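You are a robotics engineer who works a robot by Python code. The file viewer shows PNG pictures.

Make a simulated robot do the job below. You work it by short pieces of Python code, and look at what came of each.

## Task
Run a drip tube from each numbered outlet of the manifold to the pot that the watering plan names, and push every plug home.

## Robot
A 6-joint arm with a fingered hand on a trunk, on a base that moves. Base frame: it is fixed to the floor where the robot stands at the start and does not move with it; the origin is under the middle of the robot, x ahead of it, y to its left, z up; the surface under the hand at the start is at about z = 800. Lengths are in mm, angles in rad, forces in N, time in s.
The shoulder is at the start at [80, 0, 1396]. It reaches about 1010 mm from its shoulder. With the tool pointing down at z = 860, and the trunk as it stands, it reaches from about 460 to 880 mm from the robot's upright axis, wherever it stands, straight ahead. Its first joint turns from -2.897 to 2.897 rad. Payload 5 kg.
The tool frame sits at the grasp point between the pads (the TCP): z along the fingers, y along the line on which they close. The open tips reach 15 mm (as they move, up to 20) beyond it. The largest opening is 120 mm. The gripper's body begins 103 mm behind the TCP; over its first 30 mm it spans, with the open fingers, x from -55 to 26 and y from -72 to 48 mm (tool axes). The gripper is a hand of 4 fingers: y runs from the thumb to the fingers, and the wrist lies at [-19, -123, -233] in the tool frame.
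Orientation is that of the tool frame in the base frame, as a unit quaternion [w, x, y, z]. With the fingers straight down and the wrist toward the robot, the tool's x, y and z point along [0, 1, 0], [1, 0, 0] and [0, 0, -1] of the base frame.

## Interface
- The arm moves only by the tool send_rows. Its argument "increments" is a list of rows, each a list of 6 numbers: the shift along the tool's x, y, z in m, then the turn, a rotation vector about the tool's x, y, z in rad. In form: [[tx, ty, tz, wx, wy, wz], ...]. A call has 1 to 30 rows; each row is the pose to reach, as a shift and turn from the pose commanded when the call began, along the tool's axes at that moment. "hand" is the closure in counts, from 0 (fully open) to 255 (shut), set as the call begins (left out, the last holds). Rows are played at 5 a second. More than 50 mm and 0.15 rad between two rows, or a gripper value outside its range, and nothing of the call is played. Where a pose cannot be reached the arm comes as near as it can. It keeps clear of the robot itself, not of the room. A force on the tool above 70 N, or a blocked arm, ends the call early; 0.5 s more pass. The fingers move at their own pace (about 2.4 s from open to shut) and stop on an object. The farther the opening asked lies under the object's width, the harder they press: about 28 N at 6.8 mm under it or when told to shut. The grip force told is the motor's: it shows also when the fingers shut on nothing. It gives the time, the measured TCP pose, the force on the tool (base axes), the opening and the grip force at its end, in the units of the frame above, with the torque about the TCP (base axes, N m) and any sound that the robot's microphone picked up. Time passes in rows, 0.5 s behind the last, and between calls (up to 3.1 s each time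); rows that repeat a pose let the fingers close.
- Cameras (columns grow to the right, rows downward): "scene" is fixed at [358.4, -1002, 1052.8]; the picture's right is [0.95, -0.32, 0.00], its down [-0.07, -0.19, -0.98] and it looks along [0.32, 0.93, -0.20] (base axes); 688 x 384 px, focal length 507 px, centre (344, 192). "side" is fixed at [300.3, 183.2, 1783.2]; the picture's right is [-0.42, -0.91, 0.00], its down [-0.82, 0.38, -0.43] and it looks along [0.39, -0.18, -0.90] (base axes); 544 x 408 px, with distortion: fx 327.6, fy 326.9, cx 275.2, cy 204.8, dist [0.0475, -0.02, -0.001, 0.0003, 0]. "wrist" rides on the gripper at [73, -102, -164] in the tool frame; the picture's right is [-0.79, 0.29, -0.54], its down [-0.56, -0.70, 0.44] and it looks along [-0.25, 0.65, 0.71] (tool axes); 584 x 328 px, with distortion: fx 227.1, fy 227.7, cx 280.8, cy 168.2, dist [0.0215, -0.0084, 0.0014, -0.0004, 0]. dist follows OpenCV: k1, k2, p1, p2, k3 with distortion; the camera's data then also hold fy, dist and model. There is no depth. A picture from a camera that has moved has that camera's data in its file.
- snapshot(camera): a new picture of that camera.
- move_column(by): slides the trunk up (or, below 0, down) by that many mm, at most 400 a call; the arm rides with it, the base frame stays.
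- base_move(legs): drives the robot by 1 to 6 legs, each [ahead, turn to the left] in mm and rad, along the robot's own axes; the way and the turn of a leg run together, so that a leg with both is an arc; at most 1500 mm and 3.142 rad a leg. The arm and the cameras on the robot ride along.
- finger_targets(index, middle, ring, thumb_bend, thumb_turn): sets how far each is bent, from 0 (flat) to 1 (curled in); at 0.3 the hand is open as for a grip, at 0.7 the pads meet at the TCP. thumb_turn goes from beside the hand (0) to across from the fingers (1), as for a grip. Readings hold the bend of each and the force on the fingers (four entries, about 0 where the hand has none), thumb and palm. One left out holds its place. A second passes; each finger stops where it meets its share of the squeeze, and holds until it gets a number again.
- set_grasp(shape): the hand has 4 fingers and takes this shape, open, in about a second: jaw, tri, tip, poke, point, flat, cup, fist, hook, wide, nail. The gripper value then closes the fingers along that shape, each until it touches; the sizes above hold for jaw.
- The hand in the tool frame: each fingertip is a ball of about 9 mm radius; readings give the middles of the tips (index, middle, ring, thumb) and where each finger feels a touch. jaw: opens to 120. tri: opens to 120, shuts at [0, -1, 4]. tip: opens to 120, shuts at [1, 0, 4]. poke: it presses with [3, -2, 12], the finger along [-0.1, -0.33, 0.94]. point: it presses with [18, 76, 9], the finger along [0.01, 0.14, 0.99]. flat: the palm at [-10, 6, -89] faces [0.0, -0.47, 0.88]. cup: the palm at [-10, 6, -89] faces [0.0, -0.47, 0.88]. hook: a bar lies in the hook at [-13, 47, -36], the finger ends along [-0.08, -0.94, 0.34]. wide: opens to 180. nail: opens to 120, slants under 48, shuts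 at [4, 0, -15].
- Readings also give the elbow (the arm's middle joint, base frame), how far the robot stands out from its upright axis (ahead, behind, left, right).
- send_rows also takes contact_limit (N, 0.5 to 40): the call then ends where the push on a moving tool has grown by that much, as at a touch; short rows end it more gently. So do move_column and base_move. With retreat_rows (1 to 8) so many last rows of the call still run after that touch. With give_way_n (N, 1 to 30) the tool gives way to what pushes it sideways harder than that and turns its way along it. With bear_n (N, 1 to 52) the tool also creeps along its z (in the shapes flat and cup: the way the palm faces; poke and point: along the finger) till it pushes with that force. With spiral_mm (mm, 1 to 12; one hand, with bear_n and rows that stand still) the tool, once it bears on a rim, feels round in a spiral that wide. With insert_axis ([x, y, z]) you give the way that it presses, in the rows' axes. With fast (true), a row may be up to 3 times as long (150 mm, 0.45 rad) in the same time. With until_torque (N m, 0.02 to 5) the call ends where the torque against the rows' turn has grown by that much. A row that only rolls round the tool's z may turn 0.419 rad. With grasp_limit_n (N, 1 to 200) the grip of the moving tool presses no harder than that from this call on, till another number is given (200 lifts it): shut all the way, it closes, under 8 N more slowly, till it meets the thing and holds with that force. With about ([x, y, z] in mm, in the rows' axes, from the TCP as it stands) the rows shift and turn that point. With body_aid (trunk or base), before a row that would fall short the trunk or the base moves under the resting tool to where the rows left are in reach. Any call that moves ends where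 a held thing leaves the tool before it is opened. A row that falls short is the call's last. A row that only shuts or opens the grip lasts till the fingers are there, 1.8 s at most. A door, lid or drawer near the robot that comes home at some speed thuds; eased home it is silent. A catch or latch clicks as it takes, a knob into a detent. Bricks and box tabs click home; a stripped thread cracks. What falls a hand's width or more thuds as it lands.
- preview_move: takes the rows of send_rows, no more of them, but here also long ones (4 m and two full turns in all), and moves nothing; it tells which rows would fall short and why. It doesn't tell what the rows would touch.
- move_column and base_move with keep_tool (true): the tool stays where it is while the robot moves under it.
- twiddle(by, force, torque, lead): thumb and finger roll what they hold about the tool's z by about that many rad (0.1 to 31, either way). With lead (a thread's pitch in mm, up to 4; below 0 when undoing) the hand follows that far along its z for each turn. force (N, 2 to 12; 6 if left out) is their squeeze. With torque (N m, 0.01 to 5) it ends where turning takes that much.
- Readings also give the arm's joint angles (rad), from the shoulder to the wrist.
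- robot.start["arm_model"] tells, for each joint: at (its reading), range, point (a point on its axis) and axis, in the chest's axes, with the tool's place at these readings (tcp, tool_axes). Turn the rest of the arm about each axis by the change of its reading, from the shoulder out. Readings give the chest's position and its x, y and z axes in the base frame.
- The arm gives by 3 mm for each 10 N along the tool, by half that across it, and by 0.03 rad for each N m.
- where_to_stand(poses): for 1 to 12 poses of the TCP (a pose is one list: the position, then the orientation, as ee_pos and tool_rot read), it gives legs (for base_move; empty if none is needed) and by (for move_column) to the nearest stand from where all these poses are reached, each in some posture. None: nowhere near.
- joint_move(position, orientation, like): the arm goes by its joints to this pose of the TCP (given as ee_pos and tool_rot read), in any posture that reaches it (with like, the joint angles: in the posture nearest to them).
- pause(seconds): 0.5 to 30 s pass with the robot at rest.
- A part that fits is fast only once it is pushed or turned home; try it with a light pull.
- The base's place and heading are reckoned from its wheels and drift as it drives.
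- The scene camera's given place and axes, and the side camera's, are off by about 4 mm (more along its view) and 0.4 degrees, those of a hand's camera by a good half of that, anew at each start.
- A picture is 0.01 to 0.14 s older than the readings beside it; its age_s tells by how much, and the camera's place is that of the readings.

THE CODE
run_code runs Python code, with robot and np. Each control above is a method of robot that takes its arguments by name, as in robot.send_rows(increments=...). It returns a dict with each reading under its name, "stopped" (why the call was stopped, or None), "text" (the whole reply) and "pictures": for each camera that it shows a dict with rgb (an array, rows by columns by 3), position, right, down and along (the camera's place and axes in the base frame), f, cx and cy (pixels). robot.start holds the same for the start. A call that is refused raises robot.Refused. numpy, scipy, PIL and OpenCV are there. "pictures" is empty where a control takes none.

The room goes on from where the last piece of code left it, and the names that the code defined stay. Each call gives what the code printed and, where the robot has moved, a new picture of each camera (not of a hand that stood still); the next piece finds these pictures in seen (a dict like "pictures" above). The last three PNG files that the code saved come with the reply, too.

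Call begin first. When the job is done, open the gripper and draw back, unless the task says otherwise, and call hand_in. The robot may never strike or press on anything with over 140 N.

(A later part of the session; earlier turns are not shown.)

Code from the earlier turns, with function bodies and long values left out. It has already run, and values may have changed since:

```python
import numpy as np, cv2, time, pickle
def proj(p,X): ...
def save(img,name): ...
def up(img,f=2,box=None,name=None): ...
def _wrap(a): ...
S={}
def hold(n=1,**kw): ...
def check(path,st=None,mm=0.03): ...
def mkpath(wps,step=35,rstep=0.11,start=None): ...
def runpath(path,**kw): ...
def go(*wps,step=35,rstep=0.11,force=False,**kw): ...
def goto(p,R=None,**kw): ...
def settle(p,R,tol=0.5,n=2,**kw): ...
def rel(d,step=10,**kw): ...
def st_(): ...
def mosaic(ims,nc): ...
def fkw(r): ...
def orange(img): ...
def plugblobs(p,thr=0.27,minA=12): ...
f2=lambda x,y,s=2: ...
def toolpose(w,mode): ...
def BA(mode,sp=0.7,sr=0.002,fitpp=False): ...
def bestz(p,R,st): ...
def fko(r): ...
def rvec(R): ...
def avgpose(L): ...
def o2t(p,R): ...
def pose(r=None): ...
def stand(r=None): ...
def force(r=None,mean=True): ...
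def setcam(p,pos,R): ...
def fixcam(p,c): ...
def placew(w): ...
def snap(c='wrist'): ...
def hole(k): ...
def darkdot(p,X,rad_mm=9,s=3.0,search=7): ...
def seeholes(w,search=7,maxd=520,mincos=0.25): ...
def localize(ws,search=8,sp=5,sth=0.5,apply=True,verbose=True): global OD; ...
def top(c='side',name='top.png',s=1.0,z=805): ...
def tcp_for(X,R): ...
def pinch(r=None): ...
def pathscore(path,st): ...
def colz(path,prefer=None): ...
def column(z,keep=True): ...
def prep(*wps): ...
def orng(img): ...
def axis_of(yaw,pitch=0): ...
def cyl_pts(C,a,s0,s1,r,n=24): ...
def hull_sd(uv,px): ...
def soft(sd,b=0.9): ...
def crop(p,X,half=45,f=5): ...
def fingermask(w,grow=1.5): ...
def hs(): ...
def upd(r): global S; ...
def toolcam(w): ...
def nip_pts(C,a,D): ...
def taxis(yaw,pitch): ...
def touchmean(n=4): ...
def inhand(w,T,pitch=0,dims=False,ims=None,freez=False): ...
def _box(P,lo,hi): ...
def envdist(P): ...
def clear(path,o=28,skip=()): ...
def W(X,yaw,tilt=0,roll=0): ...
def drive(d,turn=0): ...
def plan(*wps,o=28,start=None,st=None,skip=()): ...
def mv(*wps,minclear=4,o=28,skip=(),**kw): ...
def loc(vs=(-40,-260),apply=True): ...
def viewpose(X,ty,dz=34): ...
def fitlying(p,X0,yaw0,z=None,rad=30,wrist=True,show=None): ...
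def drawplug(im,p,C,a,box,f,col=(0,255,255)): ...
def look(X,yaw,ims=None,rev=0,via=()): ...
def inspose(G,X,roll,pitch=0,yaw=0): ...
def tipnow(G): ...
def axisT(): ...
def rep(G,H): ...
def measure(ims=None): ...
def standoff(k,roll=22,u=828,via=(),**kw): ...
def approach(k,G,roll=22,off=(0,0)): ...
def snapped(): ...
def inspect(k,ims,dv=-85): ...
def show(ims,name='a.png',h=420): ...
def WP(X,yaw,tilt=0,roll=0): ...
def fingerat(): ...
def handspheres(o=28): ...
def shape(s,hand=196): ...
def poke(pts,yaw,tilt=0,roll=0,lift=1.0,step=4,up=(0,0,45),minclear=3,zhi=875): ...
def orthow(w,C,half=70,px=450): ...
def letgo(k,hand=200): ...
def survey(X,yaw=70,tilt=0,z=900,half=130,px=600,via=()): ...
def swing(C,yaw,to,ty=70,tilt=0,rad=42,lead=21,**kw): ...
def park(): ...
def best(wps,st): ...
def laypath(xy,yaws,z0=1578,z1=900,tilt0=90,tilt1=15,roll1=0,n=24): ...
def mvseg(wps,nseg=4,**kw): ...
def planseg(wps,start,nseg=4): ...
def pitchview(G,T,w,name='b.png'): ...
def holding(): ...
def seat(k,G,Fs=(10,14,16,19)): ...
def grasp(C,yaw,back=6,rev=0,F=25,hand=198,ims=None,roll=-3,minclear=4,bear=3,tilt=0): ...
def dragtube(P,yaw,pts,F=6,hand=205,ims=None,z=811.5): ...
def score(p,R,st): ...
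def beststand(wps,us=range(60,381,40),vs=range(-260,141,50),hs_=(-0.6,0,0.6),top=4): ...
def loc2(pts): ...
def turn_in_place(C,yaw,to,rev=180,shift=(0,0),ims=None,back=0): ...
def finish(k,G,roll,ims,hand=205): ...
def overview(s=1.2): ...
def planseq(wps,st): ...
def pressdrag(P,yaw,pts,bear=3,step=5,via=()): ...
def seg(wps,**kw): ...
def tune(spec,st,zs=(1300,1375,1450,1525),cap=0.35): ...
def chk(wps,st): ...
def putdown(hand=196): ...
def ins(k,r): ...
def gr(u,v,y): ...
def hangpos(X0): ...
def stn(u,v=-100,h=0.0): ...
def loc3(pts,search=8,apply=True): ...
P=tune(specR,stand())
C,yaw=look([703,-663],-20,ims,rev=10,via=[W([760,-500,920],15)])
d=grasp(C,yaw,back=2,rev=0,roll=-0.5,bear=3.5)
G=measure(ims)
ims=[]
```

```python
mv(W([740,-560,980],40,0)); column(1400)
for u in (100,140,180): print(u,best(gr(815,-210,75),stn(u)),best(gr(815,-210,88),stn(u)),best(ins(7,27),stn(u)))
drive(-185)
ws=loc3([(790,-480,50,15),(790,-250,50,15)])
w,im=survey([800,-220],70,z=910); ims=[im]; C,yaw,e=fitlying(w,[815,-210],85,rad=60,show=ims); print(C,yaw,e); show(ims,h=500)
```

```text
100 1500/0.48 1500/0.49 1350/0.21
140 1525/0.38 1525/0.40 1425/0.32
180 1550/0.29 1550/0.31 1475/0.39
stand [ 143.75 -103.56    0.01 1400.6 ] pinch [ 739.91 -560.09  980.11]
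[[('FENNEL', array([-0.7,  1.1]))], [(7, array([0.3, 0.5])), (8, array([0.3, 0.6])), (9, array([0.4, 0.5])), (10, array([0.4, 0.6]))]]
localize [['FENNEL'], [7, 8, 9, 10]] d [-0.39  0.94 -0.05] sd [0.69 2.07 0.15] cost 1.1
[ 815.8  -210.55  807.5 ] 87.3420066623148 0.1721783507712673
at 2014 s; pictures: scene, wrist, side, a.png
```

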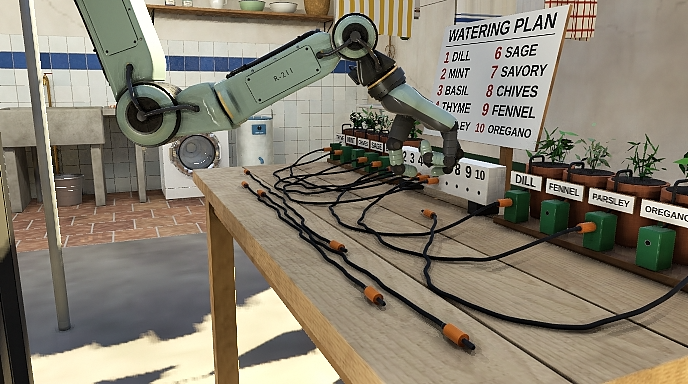

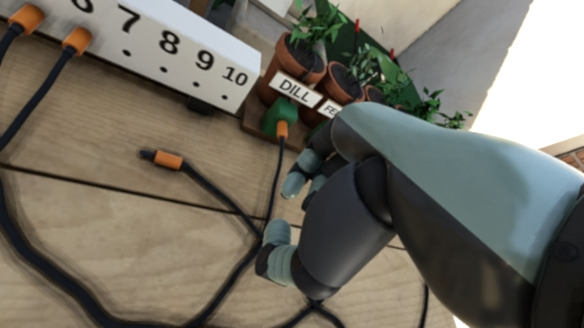

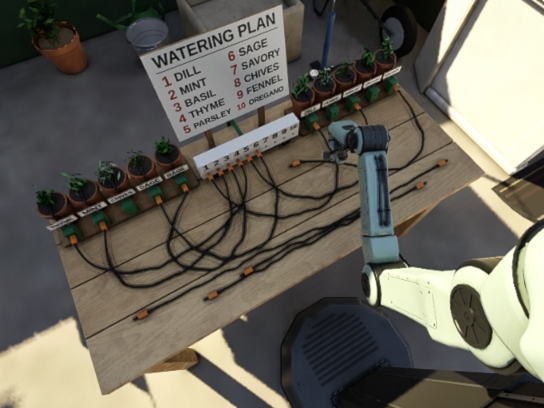

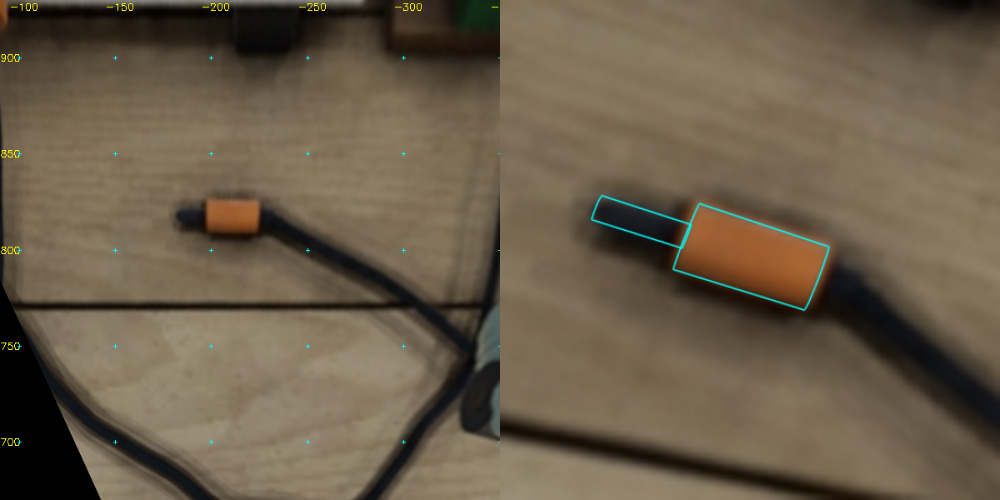

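```python
ims=[]
print(clear([W([816,-217,808],87)]),clear([W([816,-217,808],80)]))
C,yaw=look(C,yaw,ims,rev=-14)
d=grasp(C,yaw,back=6.5,rev=-3,roll=-0.5,bear=3.5,ims=ims); print('depth',d)
if d<-13.5:
    standoff(7,27,via=[W([795,-205,850],70,0,0),W([780,-170,875],30,0,12)]); G=measure(ims)
show(ims)
```

```text
(15.3, 'manifold', 'sphere8', 'at 1/1') (15.4, 'manifold', 'sphere8', 'at 1/1')
plug [ 815.08 -211.    807.5 ] yaw 88.3 fit 0.10
   >> stopped in row 11: the force on the tool changed by as much as was asked 
down at [ 815.25 -216.16  810.04] off [0.37 1.34 2.54] touch [[8.3, 17.3, -5.6], None, None, None]
shut 808.2 [[6.0, 6.7, -12.3], None, None, [3.4, -9.0, -15.9]]
held: touch [  4.8    4.6  -13.83   3.47  -8.17 -15.93] open 6.0 grip 25.1 tips [5.7, 11.1, -14.8] [1.9, -14.0, -17.4]
depth -14.883333333333335
touch [  4.91  -1.83 -14.55] fit [ 4.5  -1.68 -1.  ] tip [ 38.41  -2.26 -13.35] rms 0.79
at 2035 s; pictures: scene, wrist, side, a.png
```

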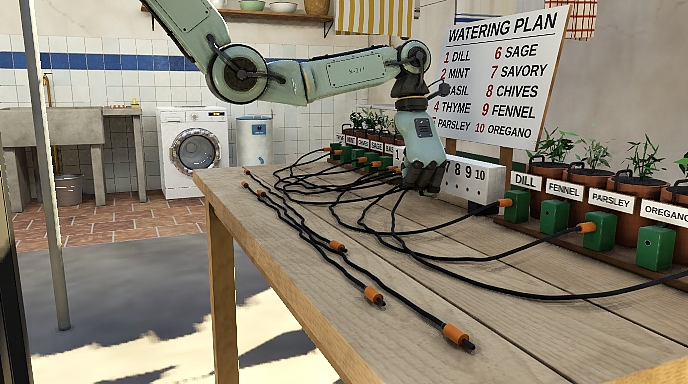

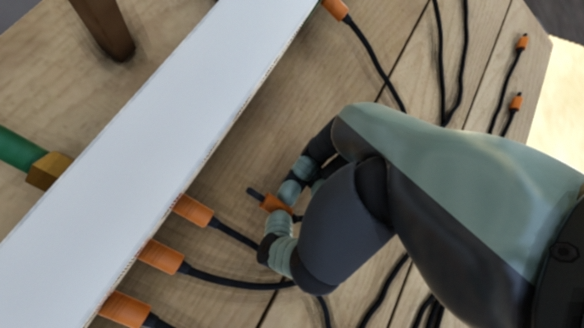

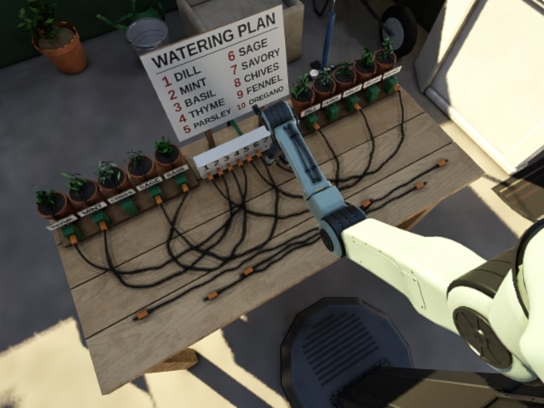

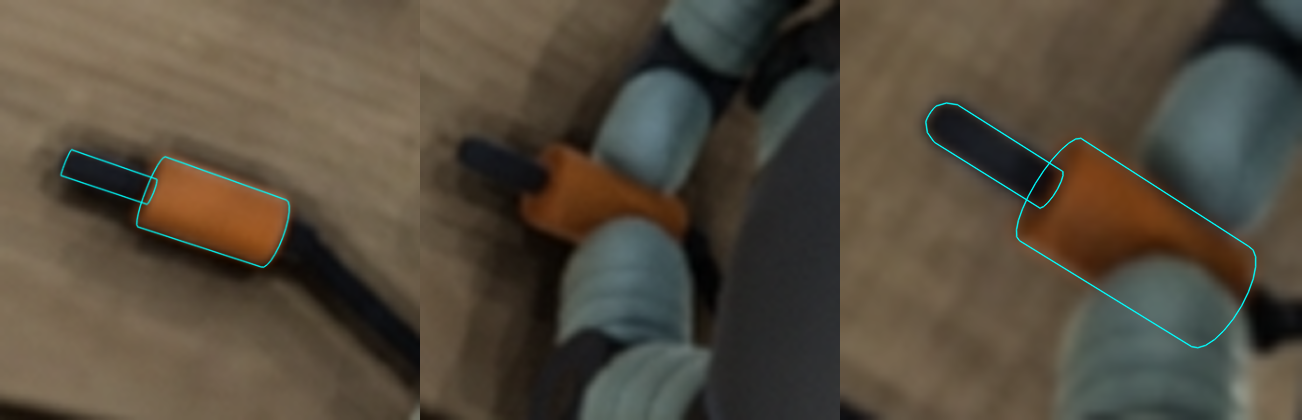

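```python
ims=[]; ok=finish(7,G,27,ims)
if ims: show(ims)
if ok:
    mv(W([720,-400,980],50)); park(); top(s=1.2)
```

```text
clear at home (1.2, 'manifold', 'sphere10', 'at 1/1')
   >> stopped in row 13: the force on the tool changed by as much as was asked 
aim [-4.14 -1.04  0.52] contact [ 6.04 -0.67 -0.15]
t 2042.2 tip [11.09 -0.69 -1.87] F [-3.66 -1.03  0.26] Tq [ 0.   -0.09 -0.07] touch [[4.3, 4.7, -13.1], None, None, [2.9, -7.8, -14.6]]
t 2043.5 tip [14.17 -1.28  0.13] F [-10.21  -1.56   0.17] Tq [ 0.02 -0.15 -0.18] touch [[3.5, 4.5, -13.1], None, None, [2.3, -7.6, -14.3]]
t 2044.6 tip [14.69 -2.24 -0.59] F [-14.14  -1.29   0.86] Tq [ 0.01 -0.17 -0.14] touch [[4.1, 4.7, -13.2], None, None, [1.8, -8.8, -15.4]]
   >>  ['heard: snap']
t 2046.1 tip [18.6  -0.7  -1.49] F [-15.09  -1.02   1.65] Tq [ 0.06 -0.7  -0.66] touch [[2.9, 4.2, -12.1], None, None, [1.9, -9.2, -14.6]]
SEATED
at 2059 s; pictures: scene, wrist, side, a.png, top.png
```

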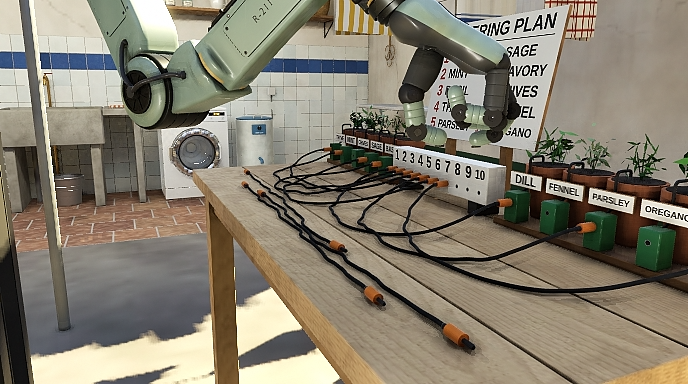

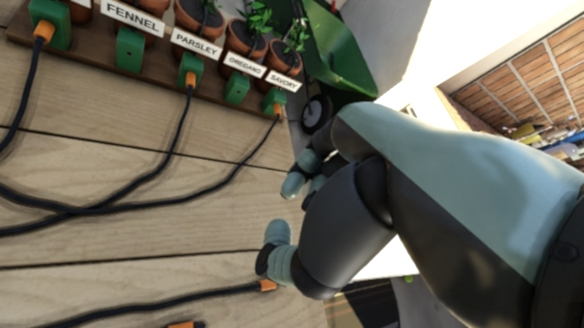

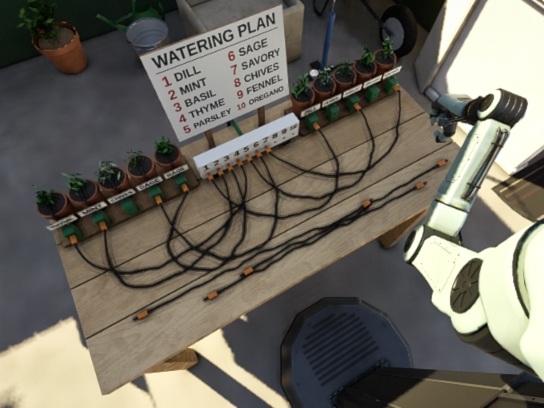

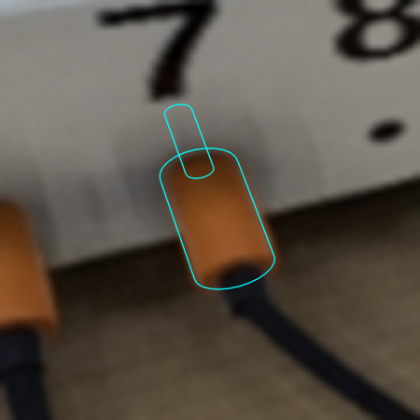

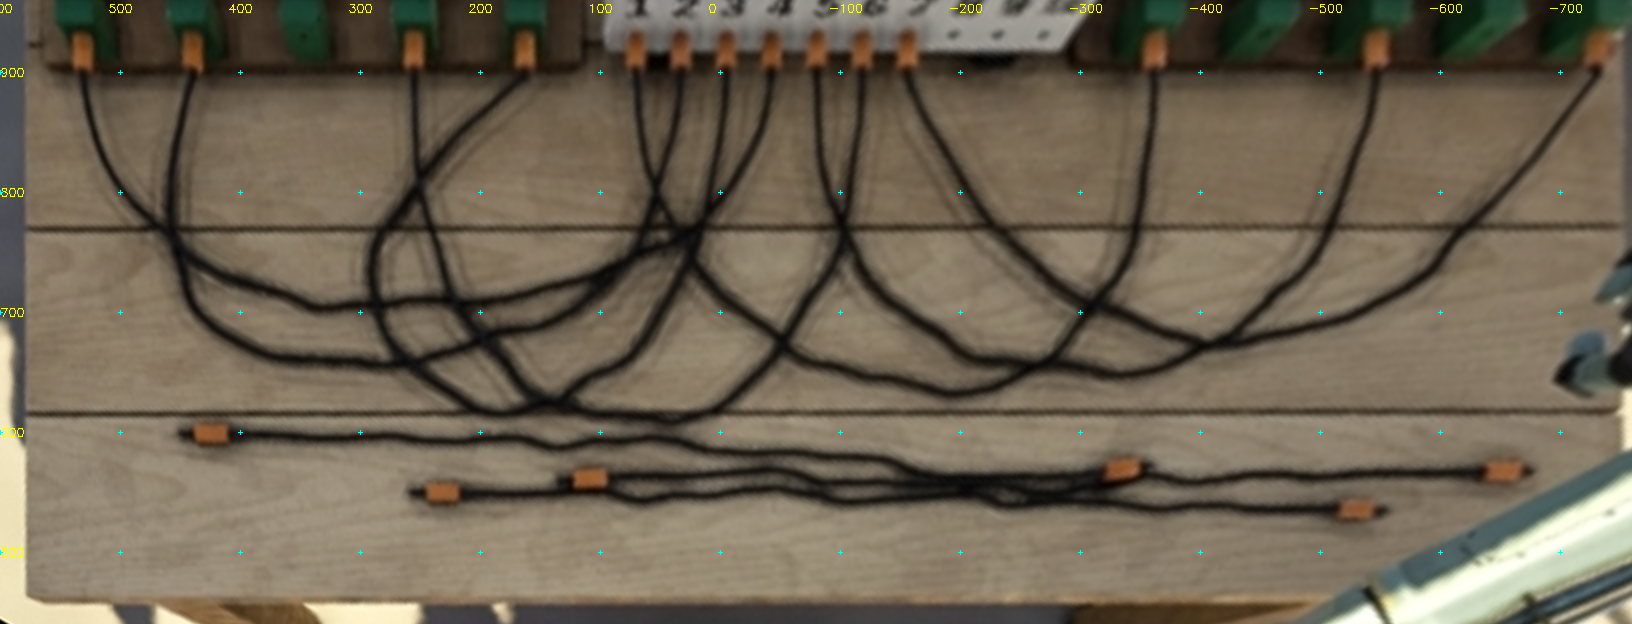

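```python
src='''
def shift(tgt,hd=0.0):
    st=stand(); d=np.array(tgt,float)-np.array(st[:2]); h=np.arctan2(d[1],d[0]); L=np.linalg.norm(d)
    if abs(h)>np.pi/2: h=_wrap(h+np.pi); L=-L
    sc=[round(float(score(*pose(),s)),2) for s in (st,(st[0],st[1],h,st[3]),(tgt[0],tgt[1],h,st[3]),(tgt[0],tgt[1],hd,st[3]))]; print('turn %.2f way %.0f'%(h,L),sc)
    if min(sc)<0.1: raise RuntimeError('arm cannot keep up')
    upd(robot.base_move(legs=[[0,float(h-st[2])],[float(L),0],[0,float(hd-h)]],keep_tool=True)); print(np.array(stand()),pinch())
'''
open('lib22.py','w').write(src); exec(src)
mv(W([760,-50,1060],45,0)); column(1450)
shift((175,30),0.0)
def stn(u,v=30,h=0.0): return (u,v,h)
ws=loc3([(790,-270,50,15),(790,270,50,15)],search=10)
specG=[([598,423,808],88,0,0,0),([610,400,950],88,20,12,10),([640,230,1250],88,60,36,15),([660,-20,1470],80,80,48,10),([680,-200,1590],70,88,48,4),([740,-290,1660],55,88,48,4),([843,-285,1650],45,88,48,4),
([843,-285,1586],45,88,48,4),([794,-243,1571],45,85,48,6),([718,-178,1536],45,80,48,8),([670,-75,1470],50,75,48,10),([690,135,1290],50,55,48,15),([715,305,1130],40,40,36,15),([795,375,1000],30,22,12,15),([830,350,900],25,10,12,10),([832,335,825],28,0,0,0)]
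P=tune(specG,stand(),zs=(1450,)); print(chk(P,stand()),clear(mkpath(P[1:],start=P[0]),o=14))
```

```text
turn 1.33 way 136 [0.12, 0.24, 0.3, 0.18]
[ 168.     32.47    0.06 1453.9 ] [ 757.74  -42.88 1062.43]
[[(8, array([ 0.9, -1.7])), (9, array([ 0.5, -2. ])), (10, array([ 0.2, -2. ]))], [('CHIVES', array([0.8, 0.1]))]]
localize [[8, 9, 10], ['CHIVES']] d [ 0.82 -2.8   0.16] sd [0.49 1.28 0.1 ] cost 0.2
Traceback (most recent call last):
  File "code164", line 16, in <module>
    P=tune(specG,stand(),zs=(1450,)); print(chk(P,stand()),clear(mkpath(P[1:],start=P[0]),o=14))
RuntimeError: no pose for ([832, 335, 825], 28, 0, 0, 0)
at 2099 s; pictures: scene, wrist, side
```

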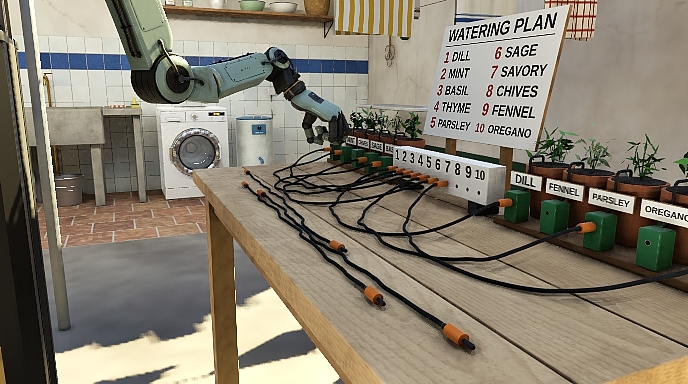

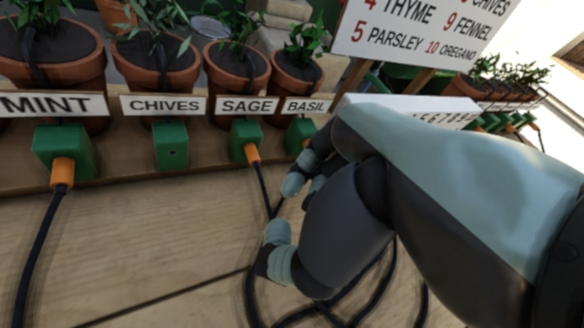

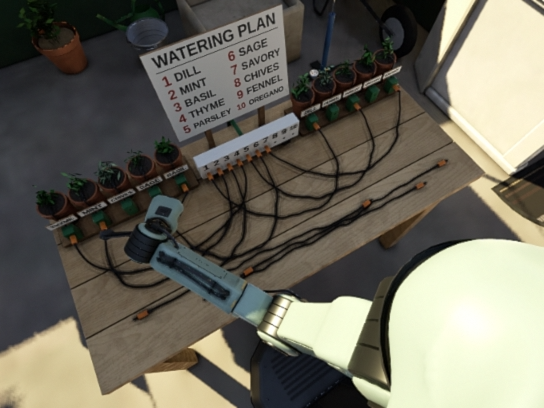

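```python
for u in (168,200,225):
    st=(u,31+0.06*(u-168),0.06)
    try:
        P=tune(specG,st,zs=(1300,1375,1450)); print(u,chk(P,st)); print('CHIVES',best(ins('CHIVES',22),st),best(ins('CHIVES',25),st))
    except RuntimeError as e: print(u,e)
```

```text
(88,0,1375:0.24) (88,10,1375:0.25) (112,75,1450:0.27) (92,90,1450:0.35) (70,88,1450:0.40) (55,88,1450:0.47) (45,88,1450:0.58) (45,88,1450:0.62) (45,85,1450:0.48) (57,80,1450:0.33) (86,85,1450:0.33) (98,70,1450:0.29) (40,40,1450:0.29) (30,22,1450:0.30) (25,10,1450:0.43) (28,0,1375:0.29)
168 1350/0.24 | 1400/0.14 | 1450/0.26 | 1250/0.41 | 1250/0.41 | 1550/0.49 | 1550/0.64 | 1525/0.54 | 1525/0.37 | 1450/0.33 | 1500/0.29 | 1475/0.08 | 1450/0.29 | 1475/0.35 | 1375/0.25
CHIVES 1325/0.08 1350/0.08
(88,0,1375:0.20) (88,10,1375:0.21) (112,75,1450:0.21) (92,80,1450:0.26) (70,88,1450:0.39) (55,88,1450:0.45) (45,88,1450:0.54) (45,88,1450:0.58) (45,85,1450:0.45) (57,80,1450:0.31) (86,85,1450:0.32) (98,70,1450:0.20) (40,40,1450:0.25) (42,22,1450:0.36) (25,10,1450:0.35) (28,0,1375:0.30)
200 1350/0.20 | 1425/0.06 | 1150/0.19 | 1150/0.33 | 1225/0.41 | 1550/0.47 | 1550/0.60 | 1500/0.48 | 1500/0.33 | 1450/0.31 | 1500/0.24 | 1500/-0.00 | 1450/0.25 | 1500/0.44 | 1425/0.26
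CHIVES 1375/0.12 1400/0.20
(88,0,1375:0.17) (88,10,1375:0.18) (124,75,1375:0.21) (92,80,1375:0.28) (70,88,1375:0.40) (55,88,1375:0.43) (45,88,1375:0.48) (45,88,1375:0.50) (45,85,1375:0.38) (57,88,1375:0.36) (86,85,1375:0.35) (98,70,1450:0.14) (40,40,1450:0.21) (42,22,1450:0.33) (37,10,1450:0.40) (28,0,1450:0.31)
225 1350/0.17 | 1400/0.05 | 1225/0.21 | 1150/0.36 | 1250/0.41 | 1550/0.45 | 1550/0.57 | 1475/0.44 | 1350/0.37 | 1275/0.38 | 1500/0.18 | 1500/-0.06 | 1450/0.21 | 1500/0.39 | 1425/0.34
CHIVES 1425/0.20 1425/0.21
at 2099 s; pictures: none, as the robot has not moved
```

```python
P=tune(specG,stand(),zs=(1375,1450)); P.insert(12,W([710,235,1210],72,52)); P[1]=W([620,410,950],92,20); print(chk(P,stand()))
ims=[]
C,yaw=look([598,425],90,ims,rev=-14,via=[W([650,380,920],70)])
d=grasp(C,yaw,back=2.5,rev=0,roll=-0.5,bear=3.5,ims=ims); print('depth',d)
if d<-14:
    seg(P[1:4],step=22); ims.append(up(snap('scene')['rgb'],3,(200,100,500,300)))
    seg(P[4:6],step=18)
show(ims)
```

```text
(88,0,1375:0.24) (88,10,1375:0.25) (112,75,1450:0.27) (92,90,1450:0.34) (70,88,1450:0.40) (55,88,1450:0.46) (45,88,1450:0.57) (45,88,1450:0.61) (45,85,1450:0.48) (57,80,1450:0.33) (86,85,1450:0.33) (98,70,1450:0.28) (40,40,1450:0.29) (30,22,1450:0.30) (25,10,1450:0.42) (28,0,1375:0.30)
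1350/0.22 | 1375/0.15 | 1450/0.25 | 1250/0.41 | 1250/0.41 | 1550/0.49 | 1550/0.64 | 1525/0.53 | 1525/0.37 | 1450/0.33 | 1500/0.29 | 1500/0.11 | 1475/0.11 | 1450/0.28 | 1475/0.35 | 1375/0.25
plug [598.08 422.35 807.5 ] yaw 89.6 fit 0.09
   >> stopped in row 9: the force on the tool changed by as much as was asked 
down at [598.82 420.89 809.96] off [0.76 1.04 2.46] touch [[7.7, 18.3, -5.9], None, None, [3.6, -24.4, -6.2]]
shut 809.1 [[7.4, 7.3, -12.6], None, None, [3.3, -8.6, -15.3]]
held: touch [  3.7    5.27 -13.9    3.1   -7.8  -14.77] open 6.1 grip 25.7 tips [4.6, 11.3, -15.1] [2.0, -15.2, -16.8]
depth -14.333333333333332
t 2116.7 [621.78 409.25 951.22] F [0.25 0.58 0.9 ] depth -14.7 col 1348.9999999999998
t 2120.7 [ 637.42  232.67 1248.91] F [ 0.09 -0.11  0.5 ] depth -13.8 col 1348.9999999999998
t 2124.6 [ 665.18  -21.53 1468.88] F [-0.29  0.13 -0.5 ] depth -13.8 col 1348.9999999999998
t 2128.0 [ 675.17 -201.89 1589.86] F [ 0.33  0.27 -0.1 ] depth -14.4 col 1348.9999999999998
t 2130.4 [ 740.96 -289.61 1659.17] F [-0.22 -0.18 -1.  ] depth -13.9 col 1348.9999999999998
at 2130 s; pictures: scene, wrist, side, a.png
```

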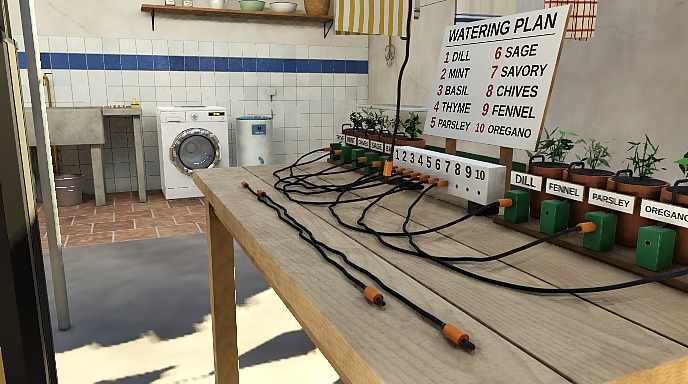

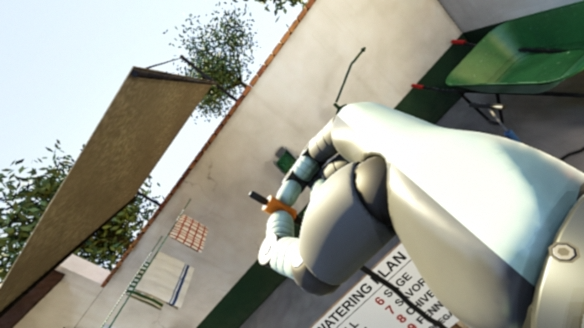

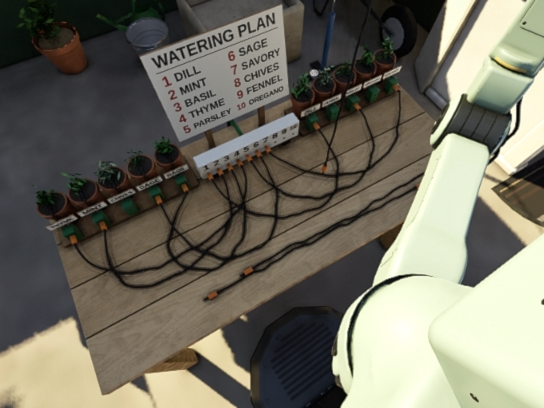

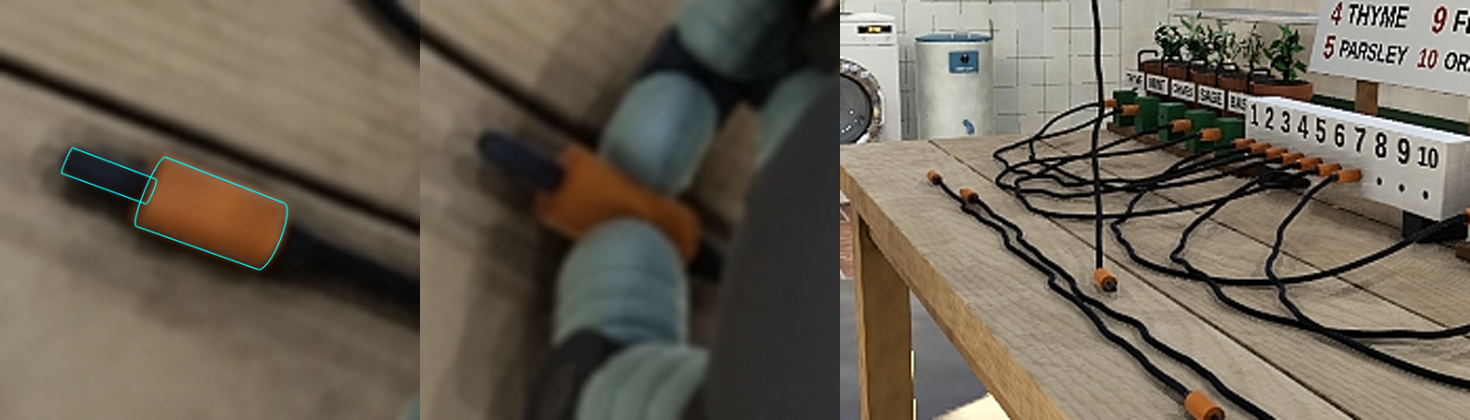

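```python
seg([W([832,-280,1655],45,88)],step=12)
for i in range(4):
    hold(1); e,s=hangpos(pinch()-[0,0,765]); print(S['time'],e)
s2=snap('side'); X0=pinch()-[0,0,765]
show([crop(s,X0,45,5)[0],crop(s2,X0,30,8)[0]]); print(S['touch'],proj(s,X0),proj(s2,X0))
```

```text
t 2136.0 [ 832.4  -278.49 1656.48] F [-0.45 -0.56 -0.6 ] depth -14.2 col 1348.9999999999998
2136.4 [-21.6  -4. ]
2137.2 [-11.7  -6.3]
2137.8 [-7.8 -6.5]
2138.5 [-4.4 -6.7]
[[4.4, 5.3, -12.7], None, None, [2.6, -7.9, -14.2]] [458.37 176.55] [311.56 137.26]
at 2139 s; pictures: scene, wrist, side, a.png
```

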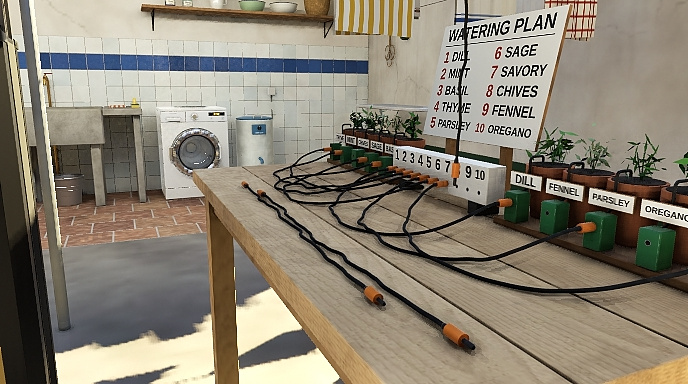

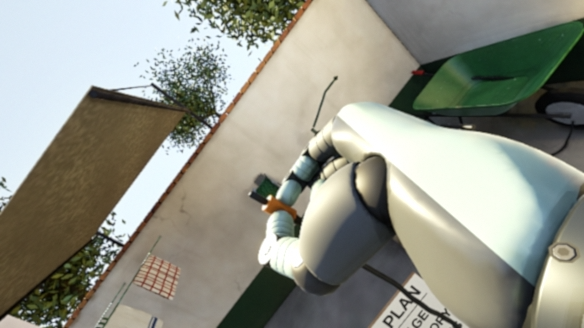

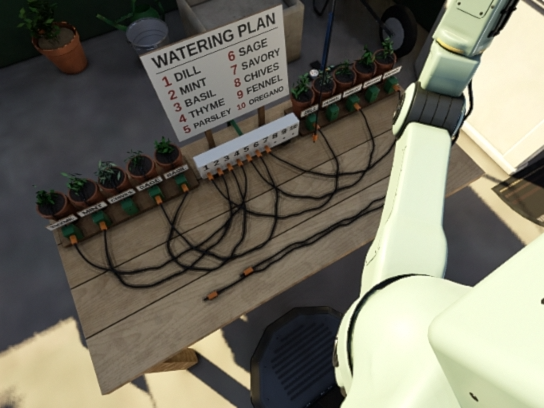

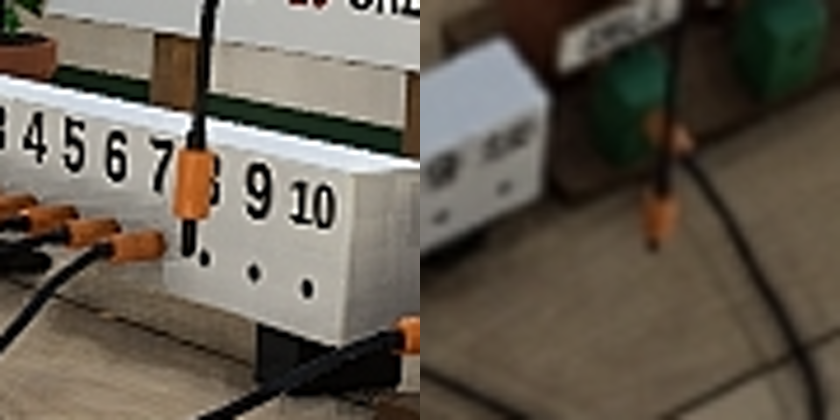

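```python
L=[W([843,-283,1583],45,88),W([794,-241,1568],45,85),W([720,-178,1533],57,80)]+P[10:]
seg(L[:4],step=20); ims=[up(snap('scene')['rgb'],3,(320,120,520,290))]
seg(L[4:-1],step=22); ims.append(up(snap('scene')['rgb'],3,(320,120,520,290)))
t=touchmean(2).mean(0); print(t)
seg(L[-1:],step=15); putdown(); show(ims)
w,im=survey([810,350],50,z=910); ims+=[im]; show(ims); C,yaw,e=fitlying(w,[830,345],25,rad=70,show=ims); print(C,yaw,e)
```

```text
t 2140.9 [ 842.46 -282.58 1582.19] F [ 0.26  0.68 -0.2 ] depth -13.6 col 1348.9999999999998
t 2142.3 [ 793.17 -242.32 1567.47] F [-0.19  0.12 -0.6 ] depth -13.7 col 1348.9999999999998
t 2144.1 [ 721.22 -179.18 1534.1 ] F [-0.13  0.81 -0.1 ] depth -13.8 col 1348.9999999999998
t 2146.1 [ 667.22  -74.75 1470.98] F [-0.08  0.21 -0.8 ] depth -13.6 col 1348.9999999999998
t 2149.3 [ 691.35  137.18 1287.72] F [ 0.06 -0.41 -0.2 ] depth -13.6 col 1348.9999999999998
t 2153.6 [ 711.74  238.06 1209.27] F [-0.81 -0.03  0.1 ] depth -13.8 col 1475.1999999999998
t 2155.4 [ 714.62  301.13 1131.68] F [-0.29  0.13  0.9 ] depth -12.8 col 1474.2999999999997
t 2157.5 [ 793.54  376.39 1000.7 ] F [0.83 0.33 0.5 ] depth -12.4 col 1475.0999999999997
t 2159.3 [832.94 349.19 898.84] F [-0.31 -0.07  0.1 ] depth -12.5 col 1475.0999999999997
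[  2.9   -1.95 -12.33]
t 2163.6 [832.86 333.54 825.7 ] F [-0.48  0.24  0.  ] depth -12.6 col 1377.6999999999998
   >> stopped in row 6: the force on the tool changed by as much as was asked 
put down at [831.54 334.39 811.86]
[835.82 337.82 807.5 ] 31.258949819309777 0.10226502939248469
at 2173 s; pictures: scene, wrist, side, a.png
```

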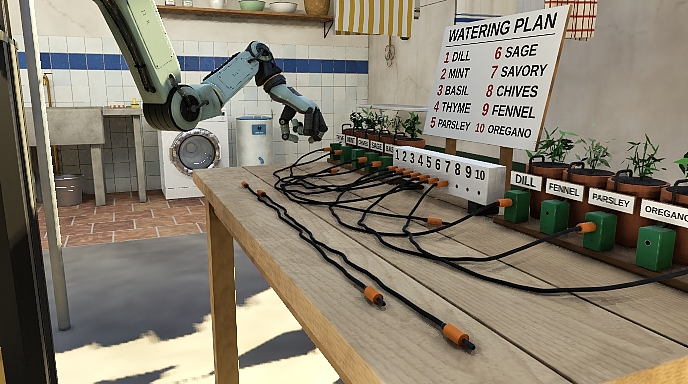

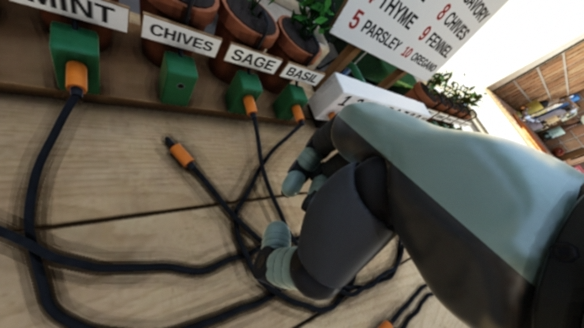

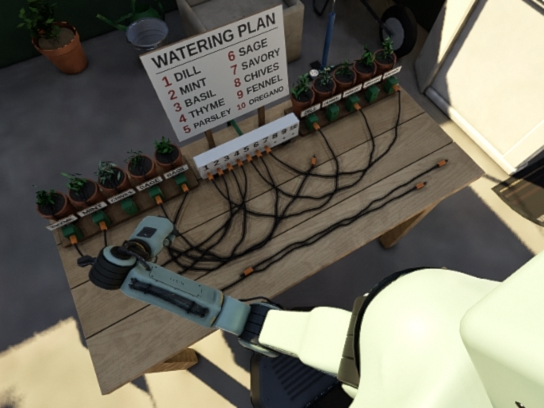

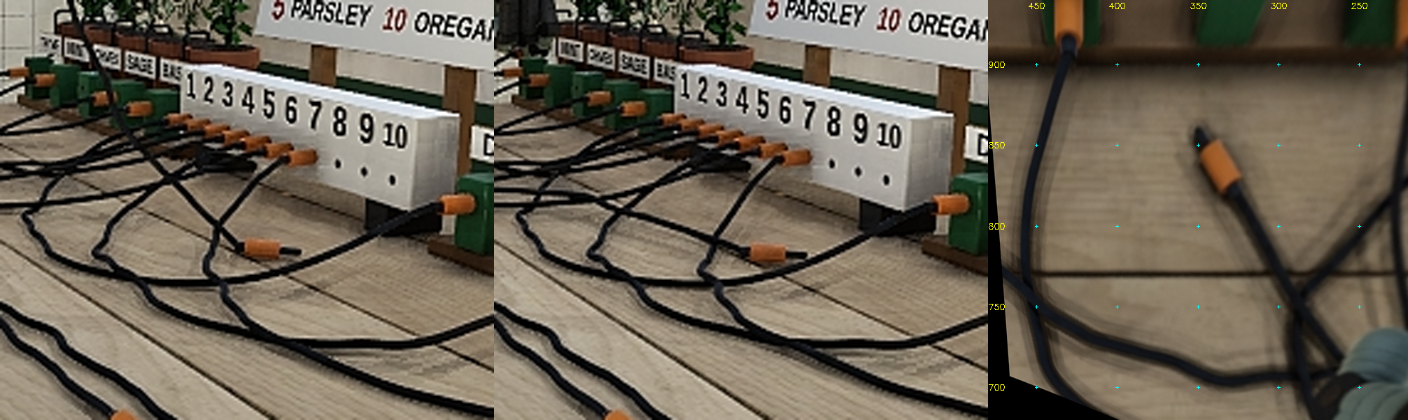

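```python
drive(52)
ws=loc3([(790,280,50,15)])
ims=[]
C,yaw=look(C,yaw,ims,rev=0)
d=grasp(C,yaw,back=5,rev=0,roll=0,bear=3.5,ims=ims); print('depth',d)
if d<-13.5:
    standoff('CHIVES',22,via=[W([825,338,850],18,0,10)]); G=measure(ims)
    print([(r,clear([inspose(G,hole('CHIVES')+[16.5,0,0],r)],o=10)[:3],best([inspose(G,hole('CHIVES')+[16.5,0,0],r)],stand())) for r in (18,22,25)])
show(ims)
```

```text
stand [ 221.9    33.76    0.06 1377.7 ] pinch [728.23 294.21 910.09]
[[('CHIVES', array([-0.2, -1. ]))]]
localize [['CHIVES']] d [ 0.73  0.23 -0.01] sd [1.76 3.63 0.31] cost 0.0
plug [835.39 337.05 807.5 ] yaw 33.0 fit 0.15
   >> stopped in row 9: the force on the tool changed by as much as was asked 
down at [831.49 333.24 810.41] off [ 0.29 -1.08  2.91] touch [[7.6, 16.6, -6.2], None, None, None]
shut 809.0 [[7.2, 6.9, -11.1], None, None, [3.3, -8.9, -15.6]]
held: touch [  4.6    4.67 -13.77   2.87  -9.27 -15.03] open 5.9 grip 24.8 tips [5.4, 10.4, -14.9] [3.6, -14.9, -17.4]
depth -14.399999999999999
touch [  4.46  -1.96 -14.5 ] fit [ 4.07 -0.85 -4.24] tip [ 37.45  -3.29 -13.3 ] rms 0.78
[(18, (6.8, 'blockCHIVES', 'sphere1'), '1375/0.21'), (22, (6.4, 'blockSAGE', 'sphere9'), '1400/0.28'), (25, (4.8, 'blockSAGE', 'sphere9'), '1400/0.28')]
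at 2199 s; pictures: scene, wrist, side, a.png
```

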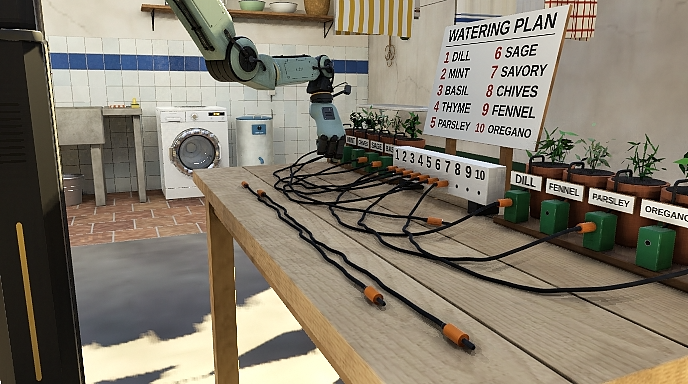

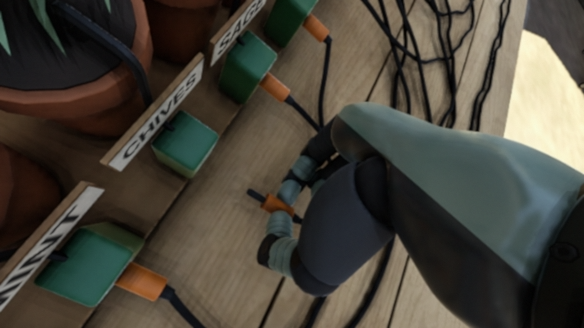

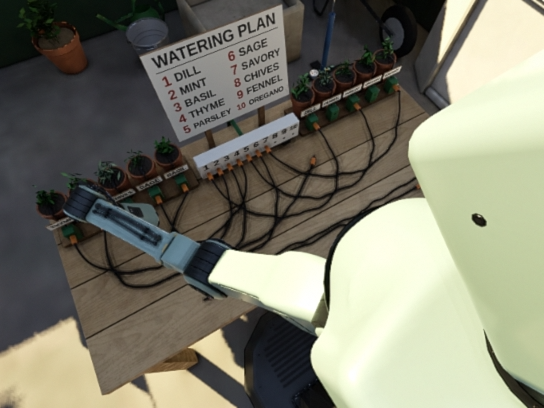

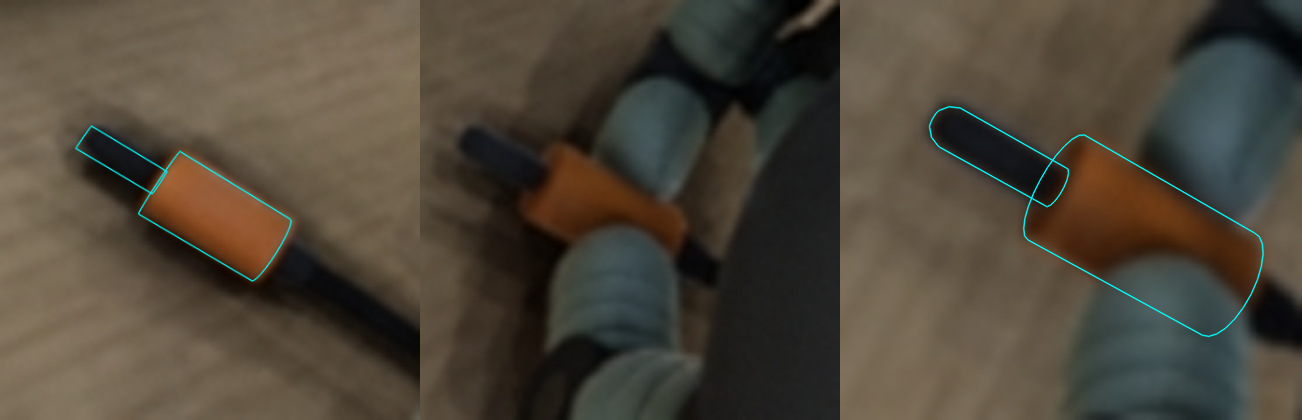

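```python
ims=[]; ok=finish('CHIVES',G,21,ims)
if ok:
    ws=loc3([(790,-270,45,10)])
    w,im=survey([800,-260],40,z=910); ims.append(im); C,yaw,e=fitlying(w,[800,-265],-35,rad=60,show=ims); print(C,yaw,e)
if ims: show(ims)
```

```text
clear at home (6.4, 'blockCHIVES', 'sphere1', 'at 1/1')
   >> stopped in row 13: the force on the tool changed by as much as was asked 
aim [-4.53  0.11 -0.63] contact [ 6.13 -2.36  0.91]
t 2208.6 tip [10.3  -1.5   1.23] F [-4.01 -0.31 -0.52] Tq [-0.01 -0.11 -0.04] touch [[4.1, 5.3, -12.2], None, None, [4.3, -7.9, -15.2]]
t 2209.8 tip [13.22 -0.98 -0.21] F [-9.59 -0.36  0.21] Tq [-0.01 -0.18 -0.07] touch [[5.2, 5.2, -14.1], None, None, [3.5, -8.3, -15.5]]
   >>  ['heard: snap']
t 2211.0 tip [17.85 -1.53  0.15] F [-11.03  -0.2    0.41] Tq [ 0.   -0.18 -0.03] touch [[5.4, 4.3, -13.6], None, None, [3.8, -8.5, -15.0]]
SEATED
[[(8, array([0.3, 1. ])), (9, array([0.4, 1. ])), (10, array([0.8, 1. ]))]]
localize [[8, 9, 10]] d [-0.63  0.14 -0.03] sd [1.17 2.83 0.24] cost 0.1
[ 791.42 -267.09  807.5 ] -40.60243693514582 0.1934087518292185
at 2229 s; pictures: scene, wrist, side, a.png
```

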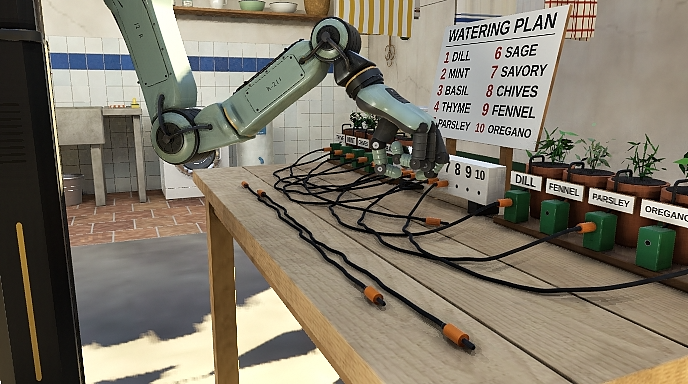

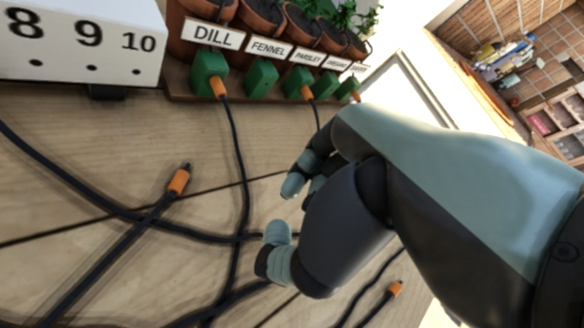

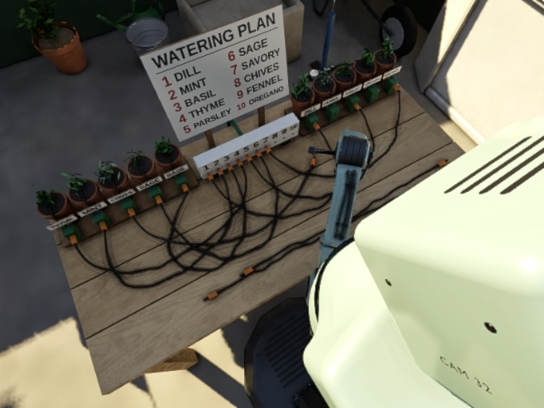

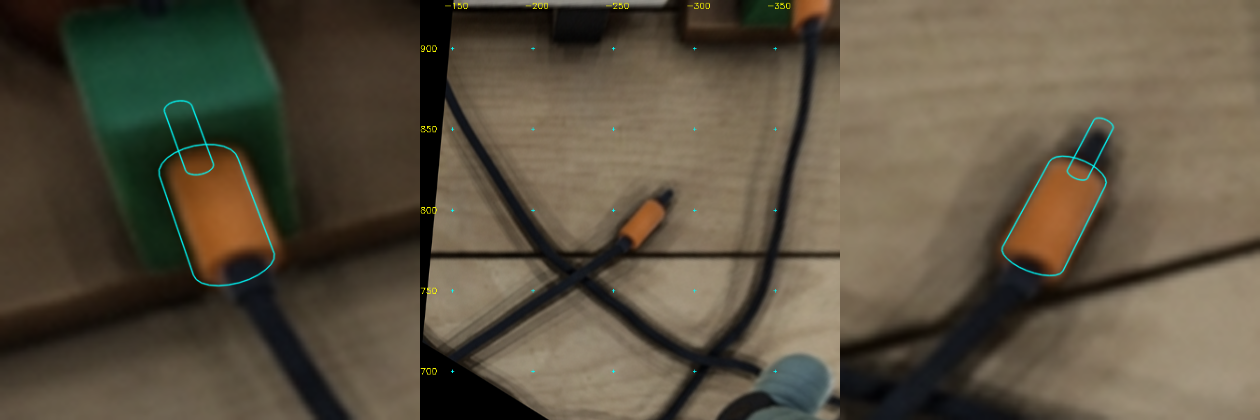

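```python
ims=[]
C,yaw=look(C,yaw,ims,rev=20)
d=grasp(C,yaw,back=7,rev=0,roll=-0.5,bear=3.5,ims=ims); print('depth',d)
if d<-13.5:
    standoff(8,27,via=[W([790,-262,868],-32,0,0),W([790,-215,880],-15,0,15)]); G=measure(ims)
    print([(r,clear([inspose(G,hole(8)+[16.5,0,0],r)],o=10)[:3]) for r in (24,27,30)])
show(ims)
```

```text
plug [ 788.51 -266.61  807.5 ] yaw -41.4 fit 0.16
   >> stopped in row 9: the force on the tool changed by as much as was asked 
down at [ 783.14 -261.68  809.5 ] off [-0.13  0.3   2.  ] touch [[8.0, 17.3, -6.2], None, None, None]
shut 809.5 [[6.9, 6.9, -11.1], None, None, [2.7, -8.7, -14.2]]
held: touch [  5.     5.17 -15.23   2.53  -7.93 -15.53] open 6.2 grip 25.5 tips [5.3, 11.2, -15.7] [1.5, -14.0, -16.2]
depth -15.383333333333333
touch [  4.65  -1.2  -14.57] fit [ 4.22 -1.09 -1.62] tip [ 37.85  -2.03 -13.38] rms 0.71
[(24, (1.1, 'manifold', 'sphere10')), (27, (1.1, 'manifold', 'sphere10')), (30, (0.0, 'manifold', 'sphere11'))]
at 2250 s; pictures: scene, wrist, side, a.png
```

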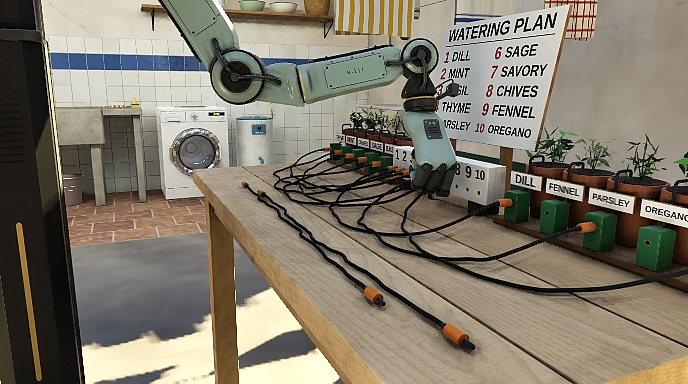

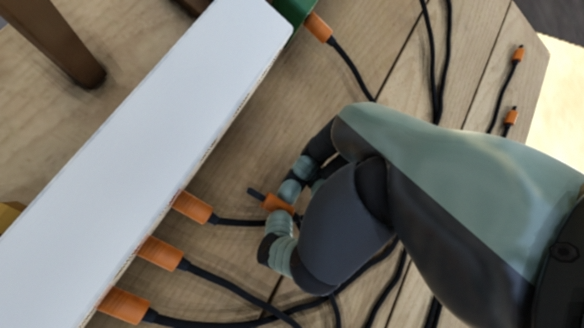

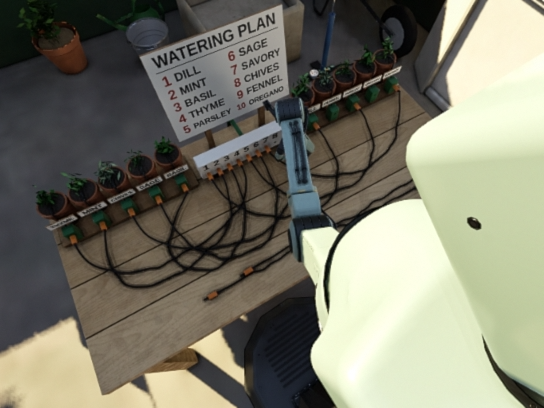

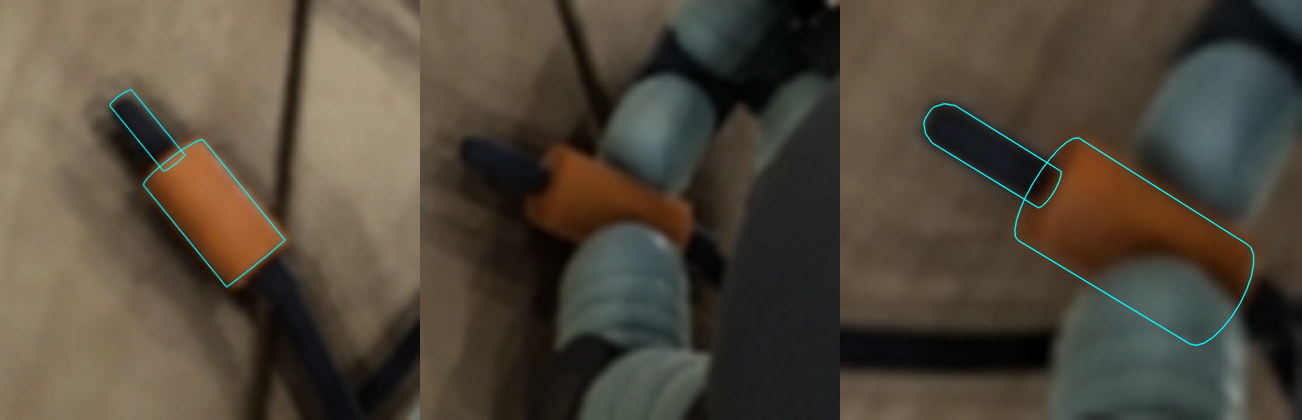

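```python
ims=[]; ok=finish(8,G,26,ims)
if ims: show(ims)
if ok: overview()
```

```text
clear at home (1.1, 'manifold', 'sphere10', 'at 1/1')
   >> stopped in row 14: the force on the tool changed by as much as was asked 
aim [-5.27 -1.    0.63] contact [ 6.02 -1.05  0.72]
t 2257.1 tip [11.31 -1.02  0.63] F [-3.8  -1.32 -0.64] Tq [ 0.04 -0.03 -0.1 ] touch [[5.0, 5.0, -14.4], None, None, [2.7, -8.0, -14.6]]
t 2258.3 tip [13.17 -0.57 -1.3 ] F [-8.64 -1.97 -0.65] Tq [ 0.01 -0.11 -0.09] touch [[4.6, 4.0, -14.1], None, None, [3.3, -8.0, -14.6]]
   >>  ['heard: snap']
t 2259.5 tip [17.93 -0.71 -0.68] F [-11.18  -1.82  -0.47] Tq [-0.   -0.34 -0.3 ] touch [[4.9, 5.2, -13.4], None, None, [3.0, -8.0, -15.1]]
SEATED
stand [ 129.82   26.54    0.06 1423.4 ] pinch [ 788.68 -260.92  893.28]
at 2276 s; pictures: scene, wrist, side, a.png, top.png
```

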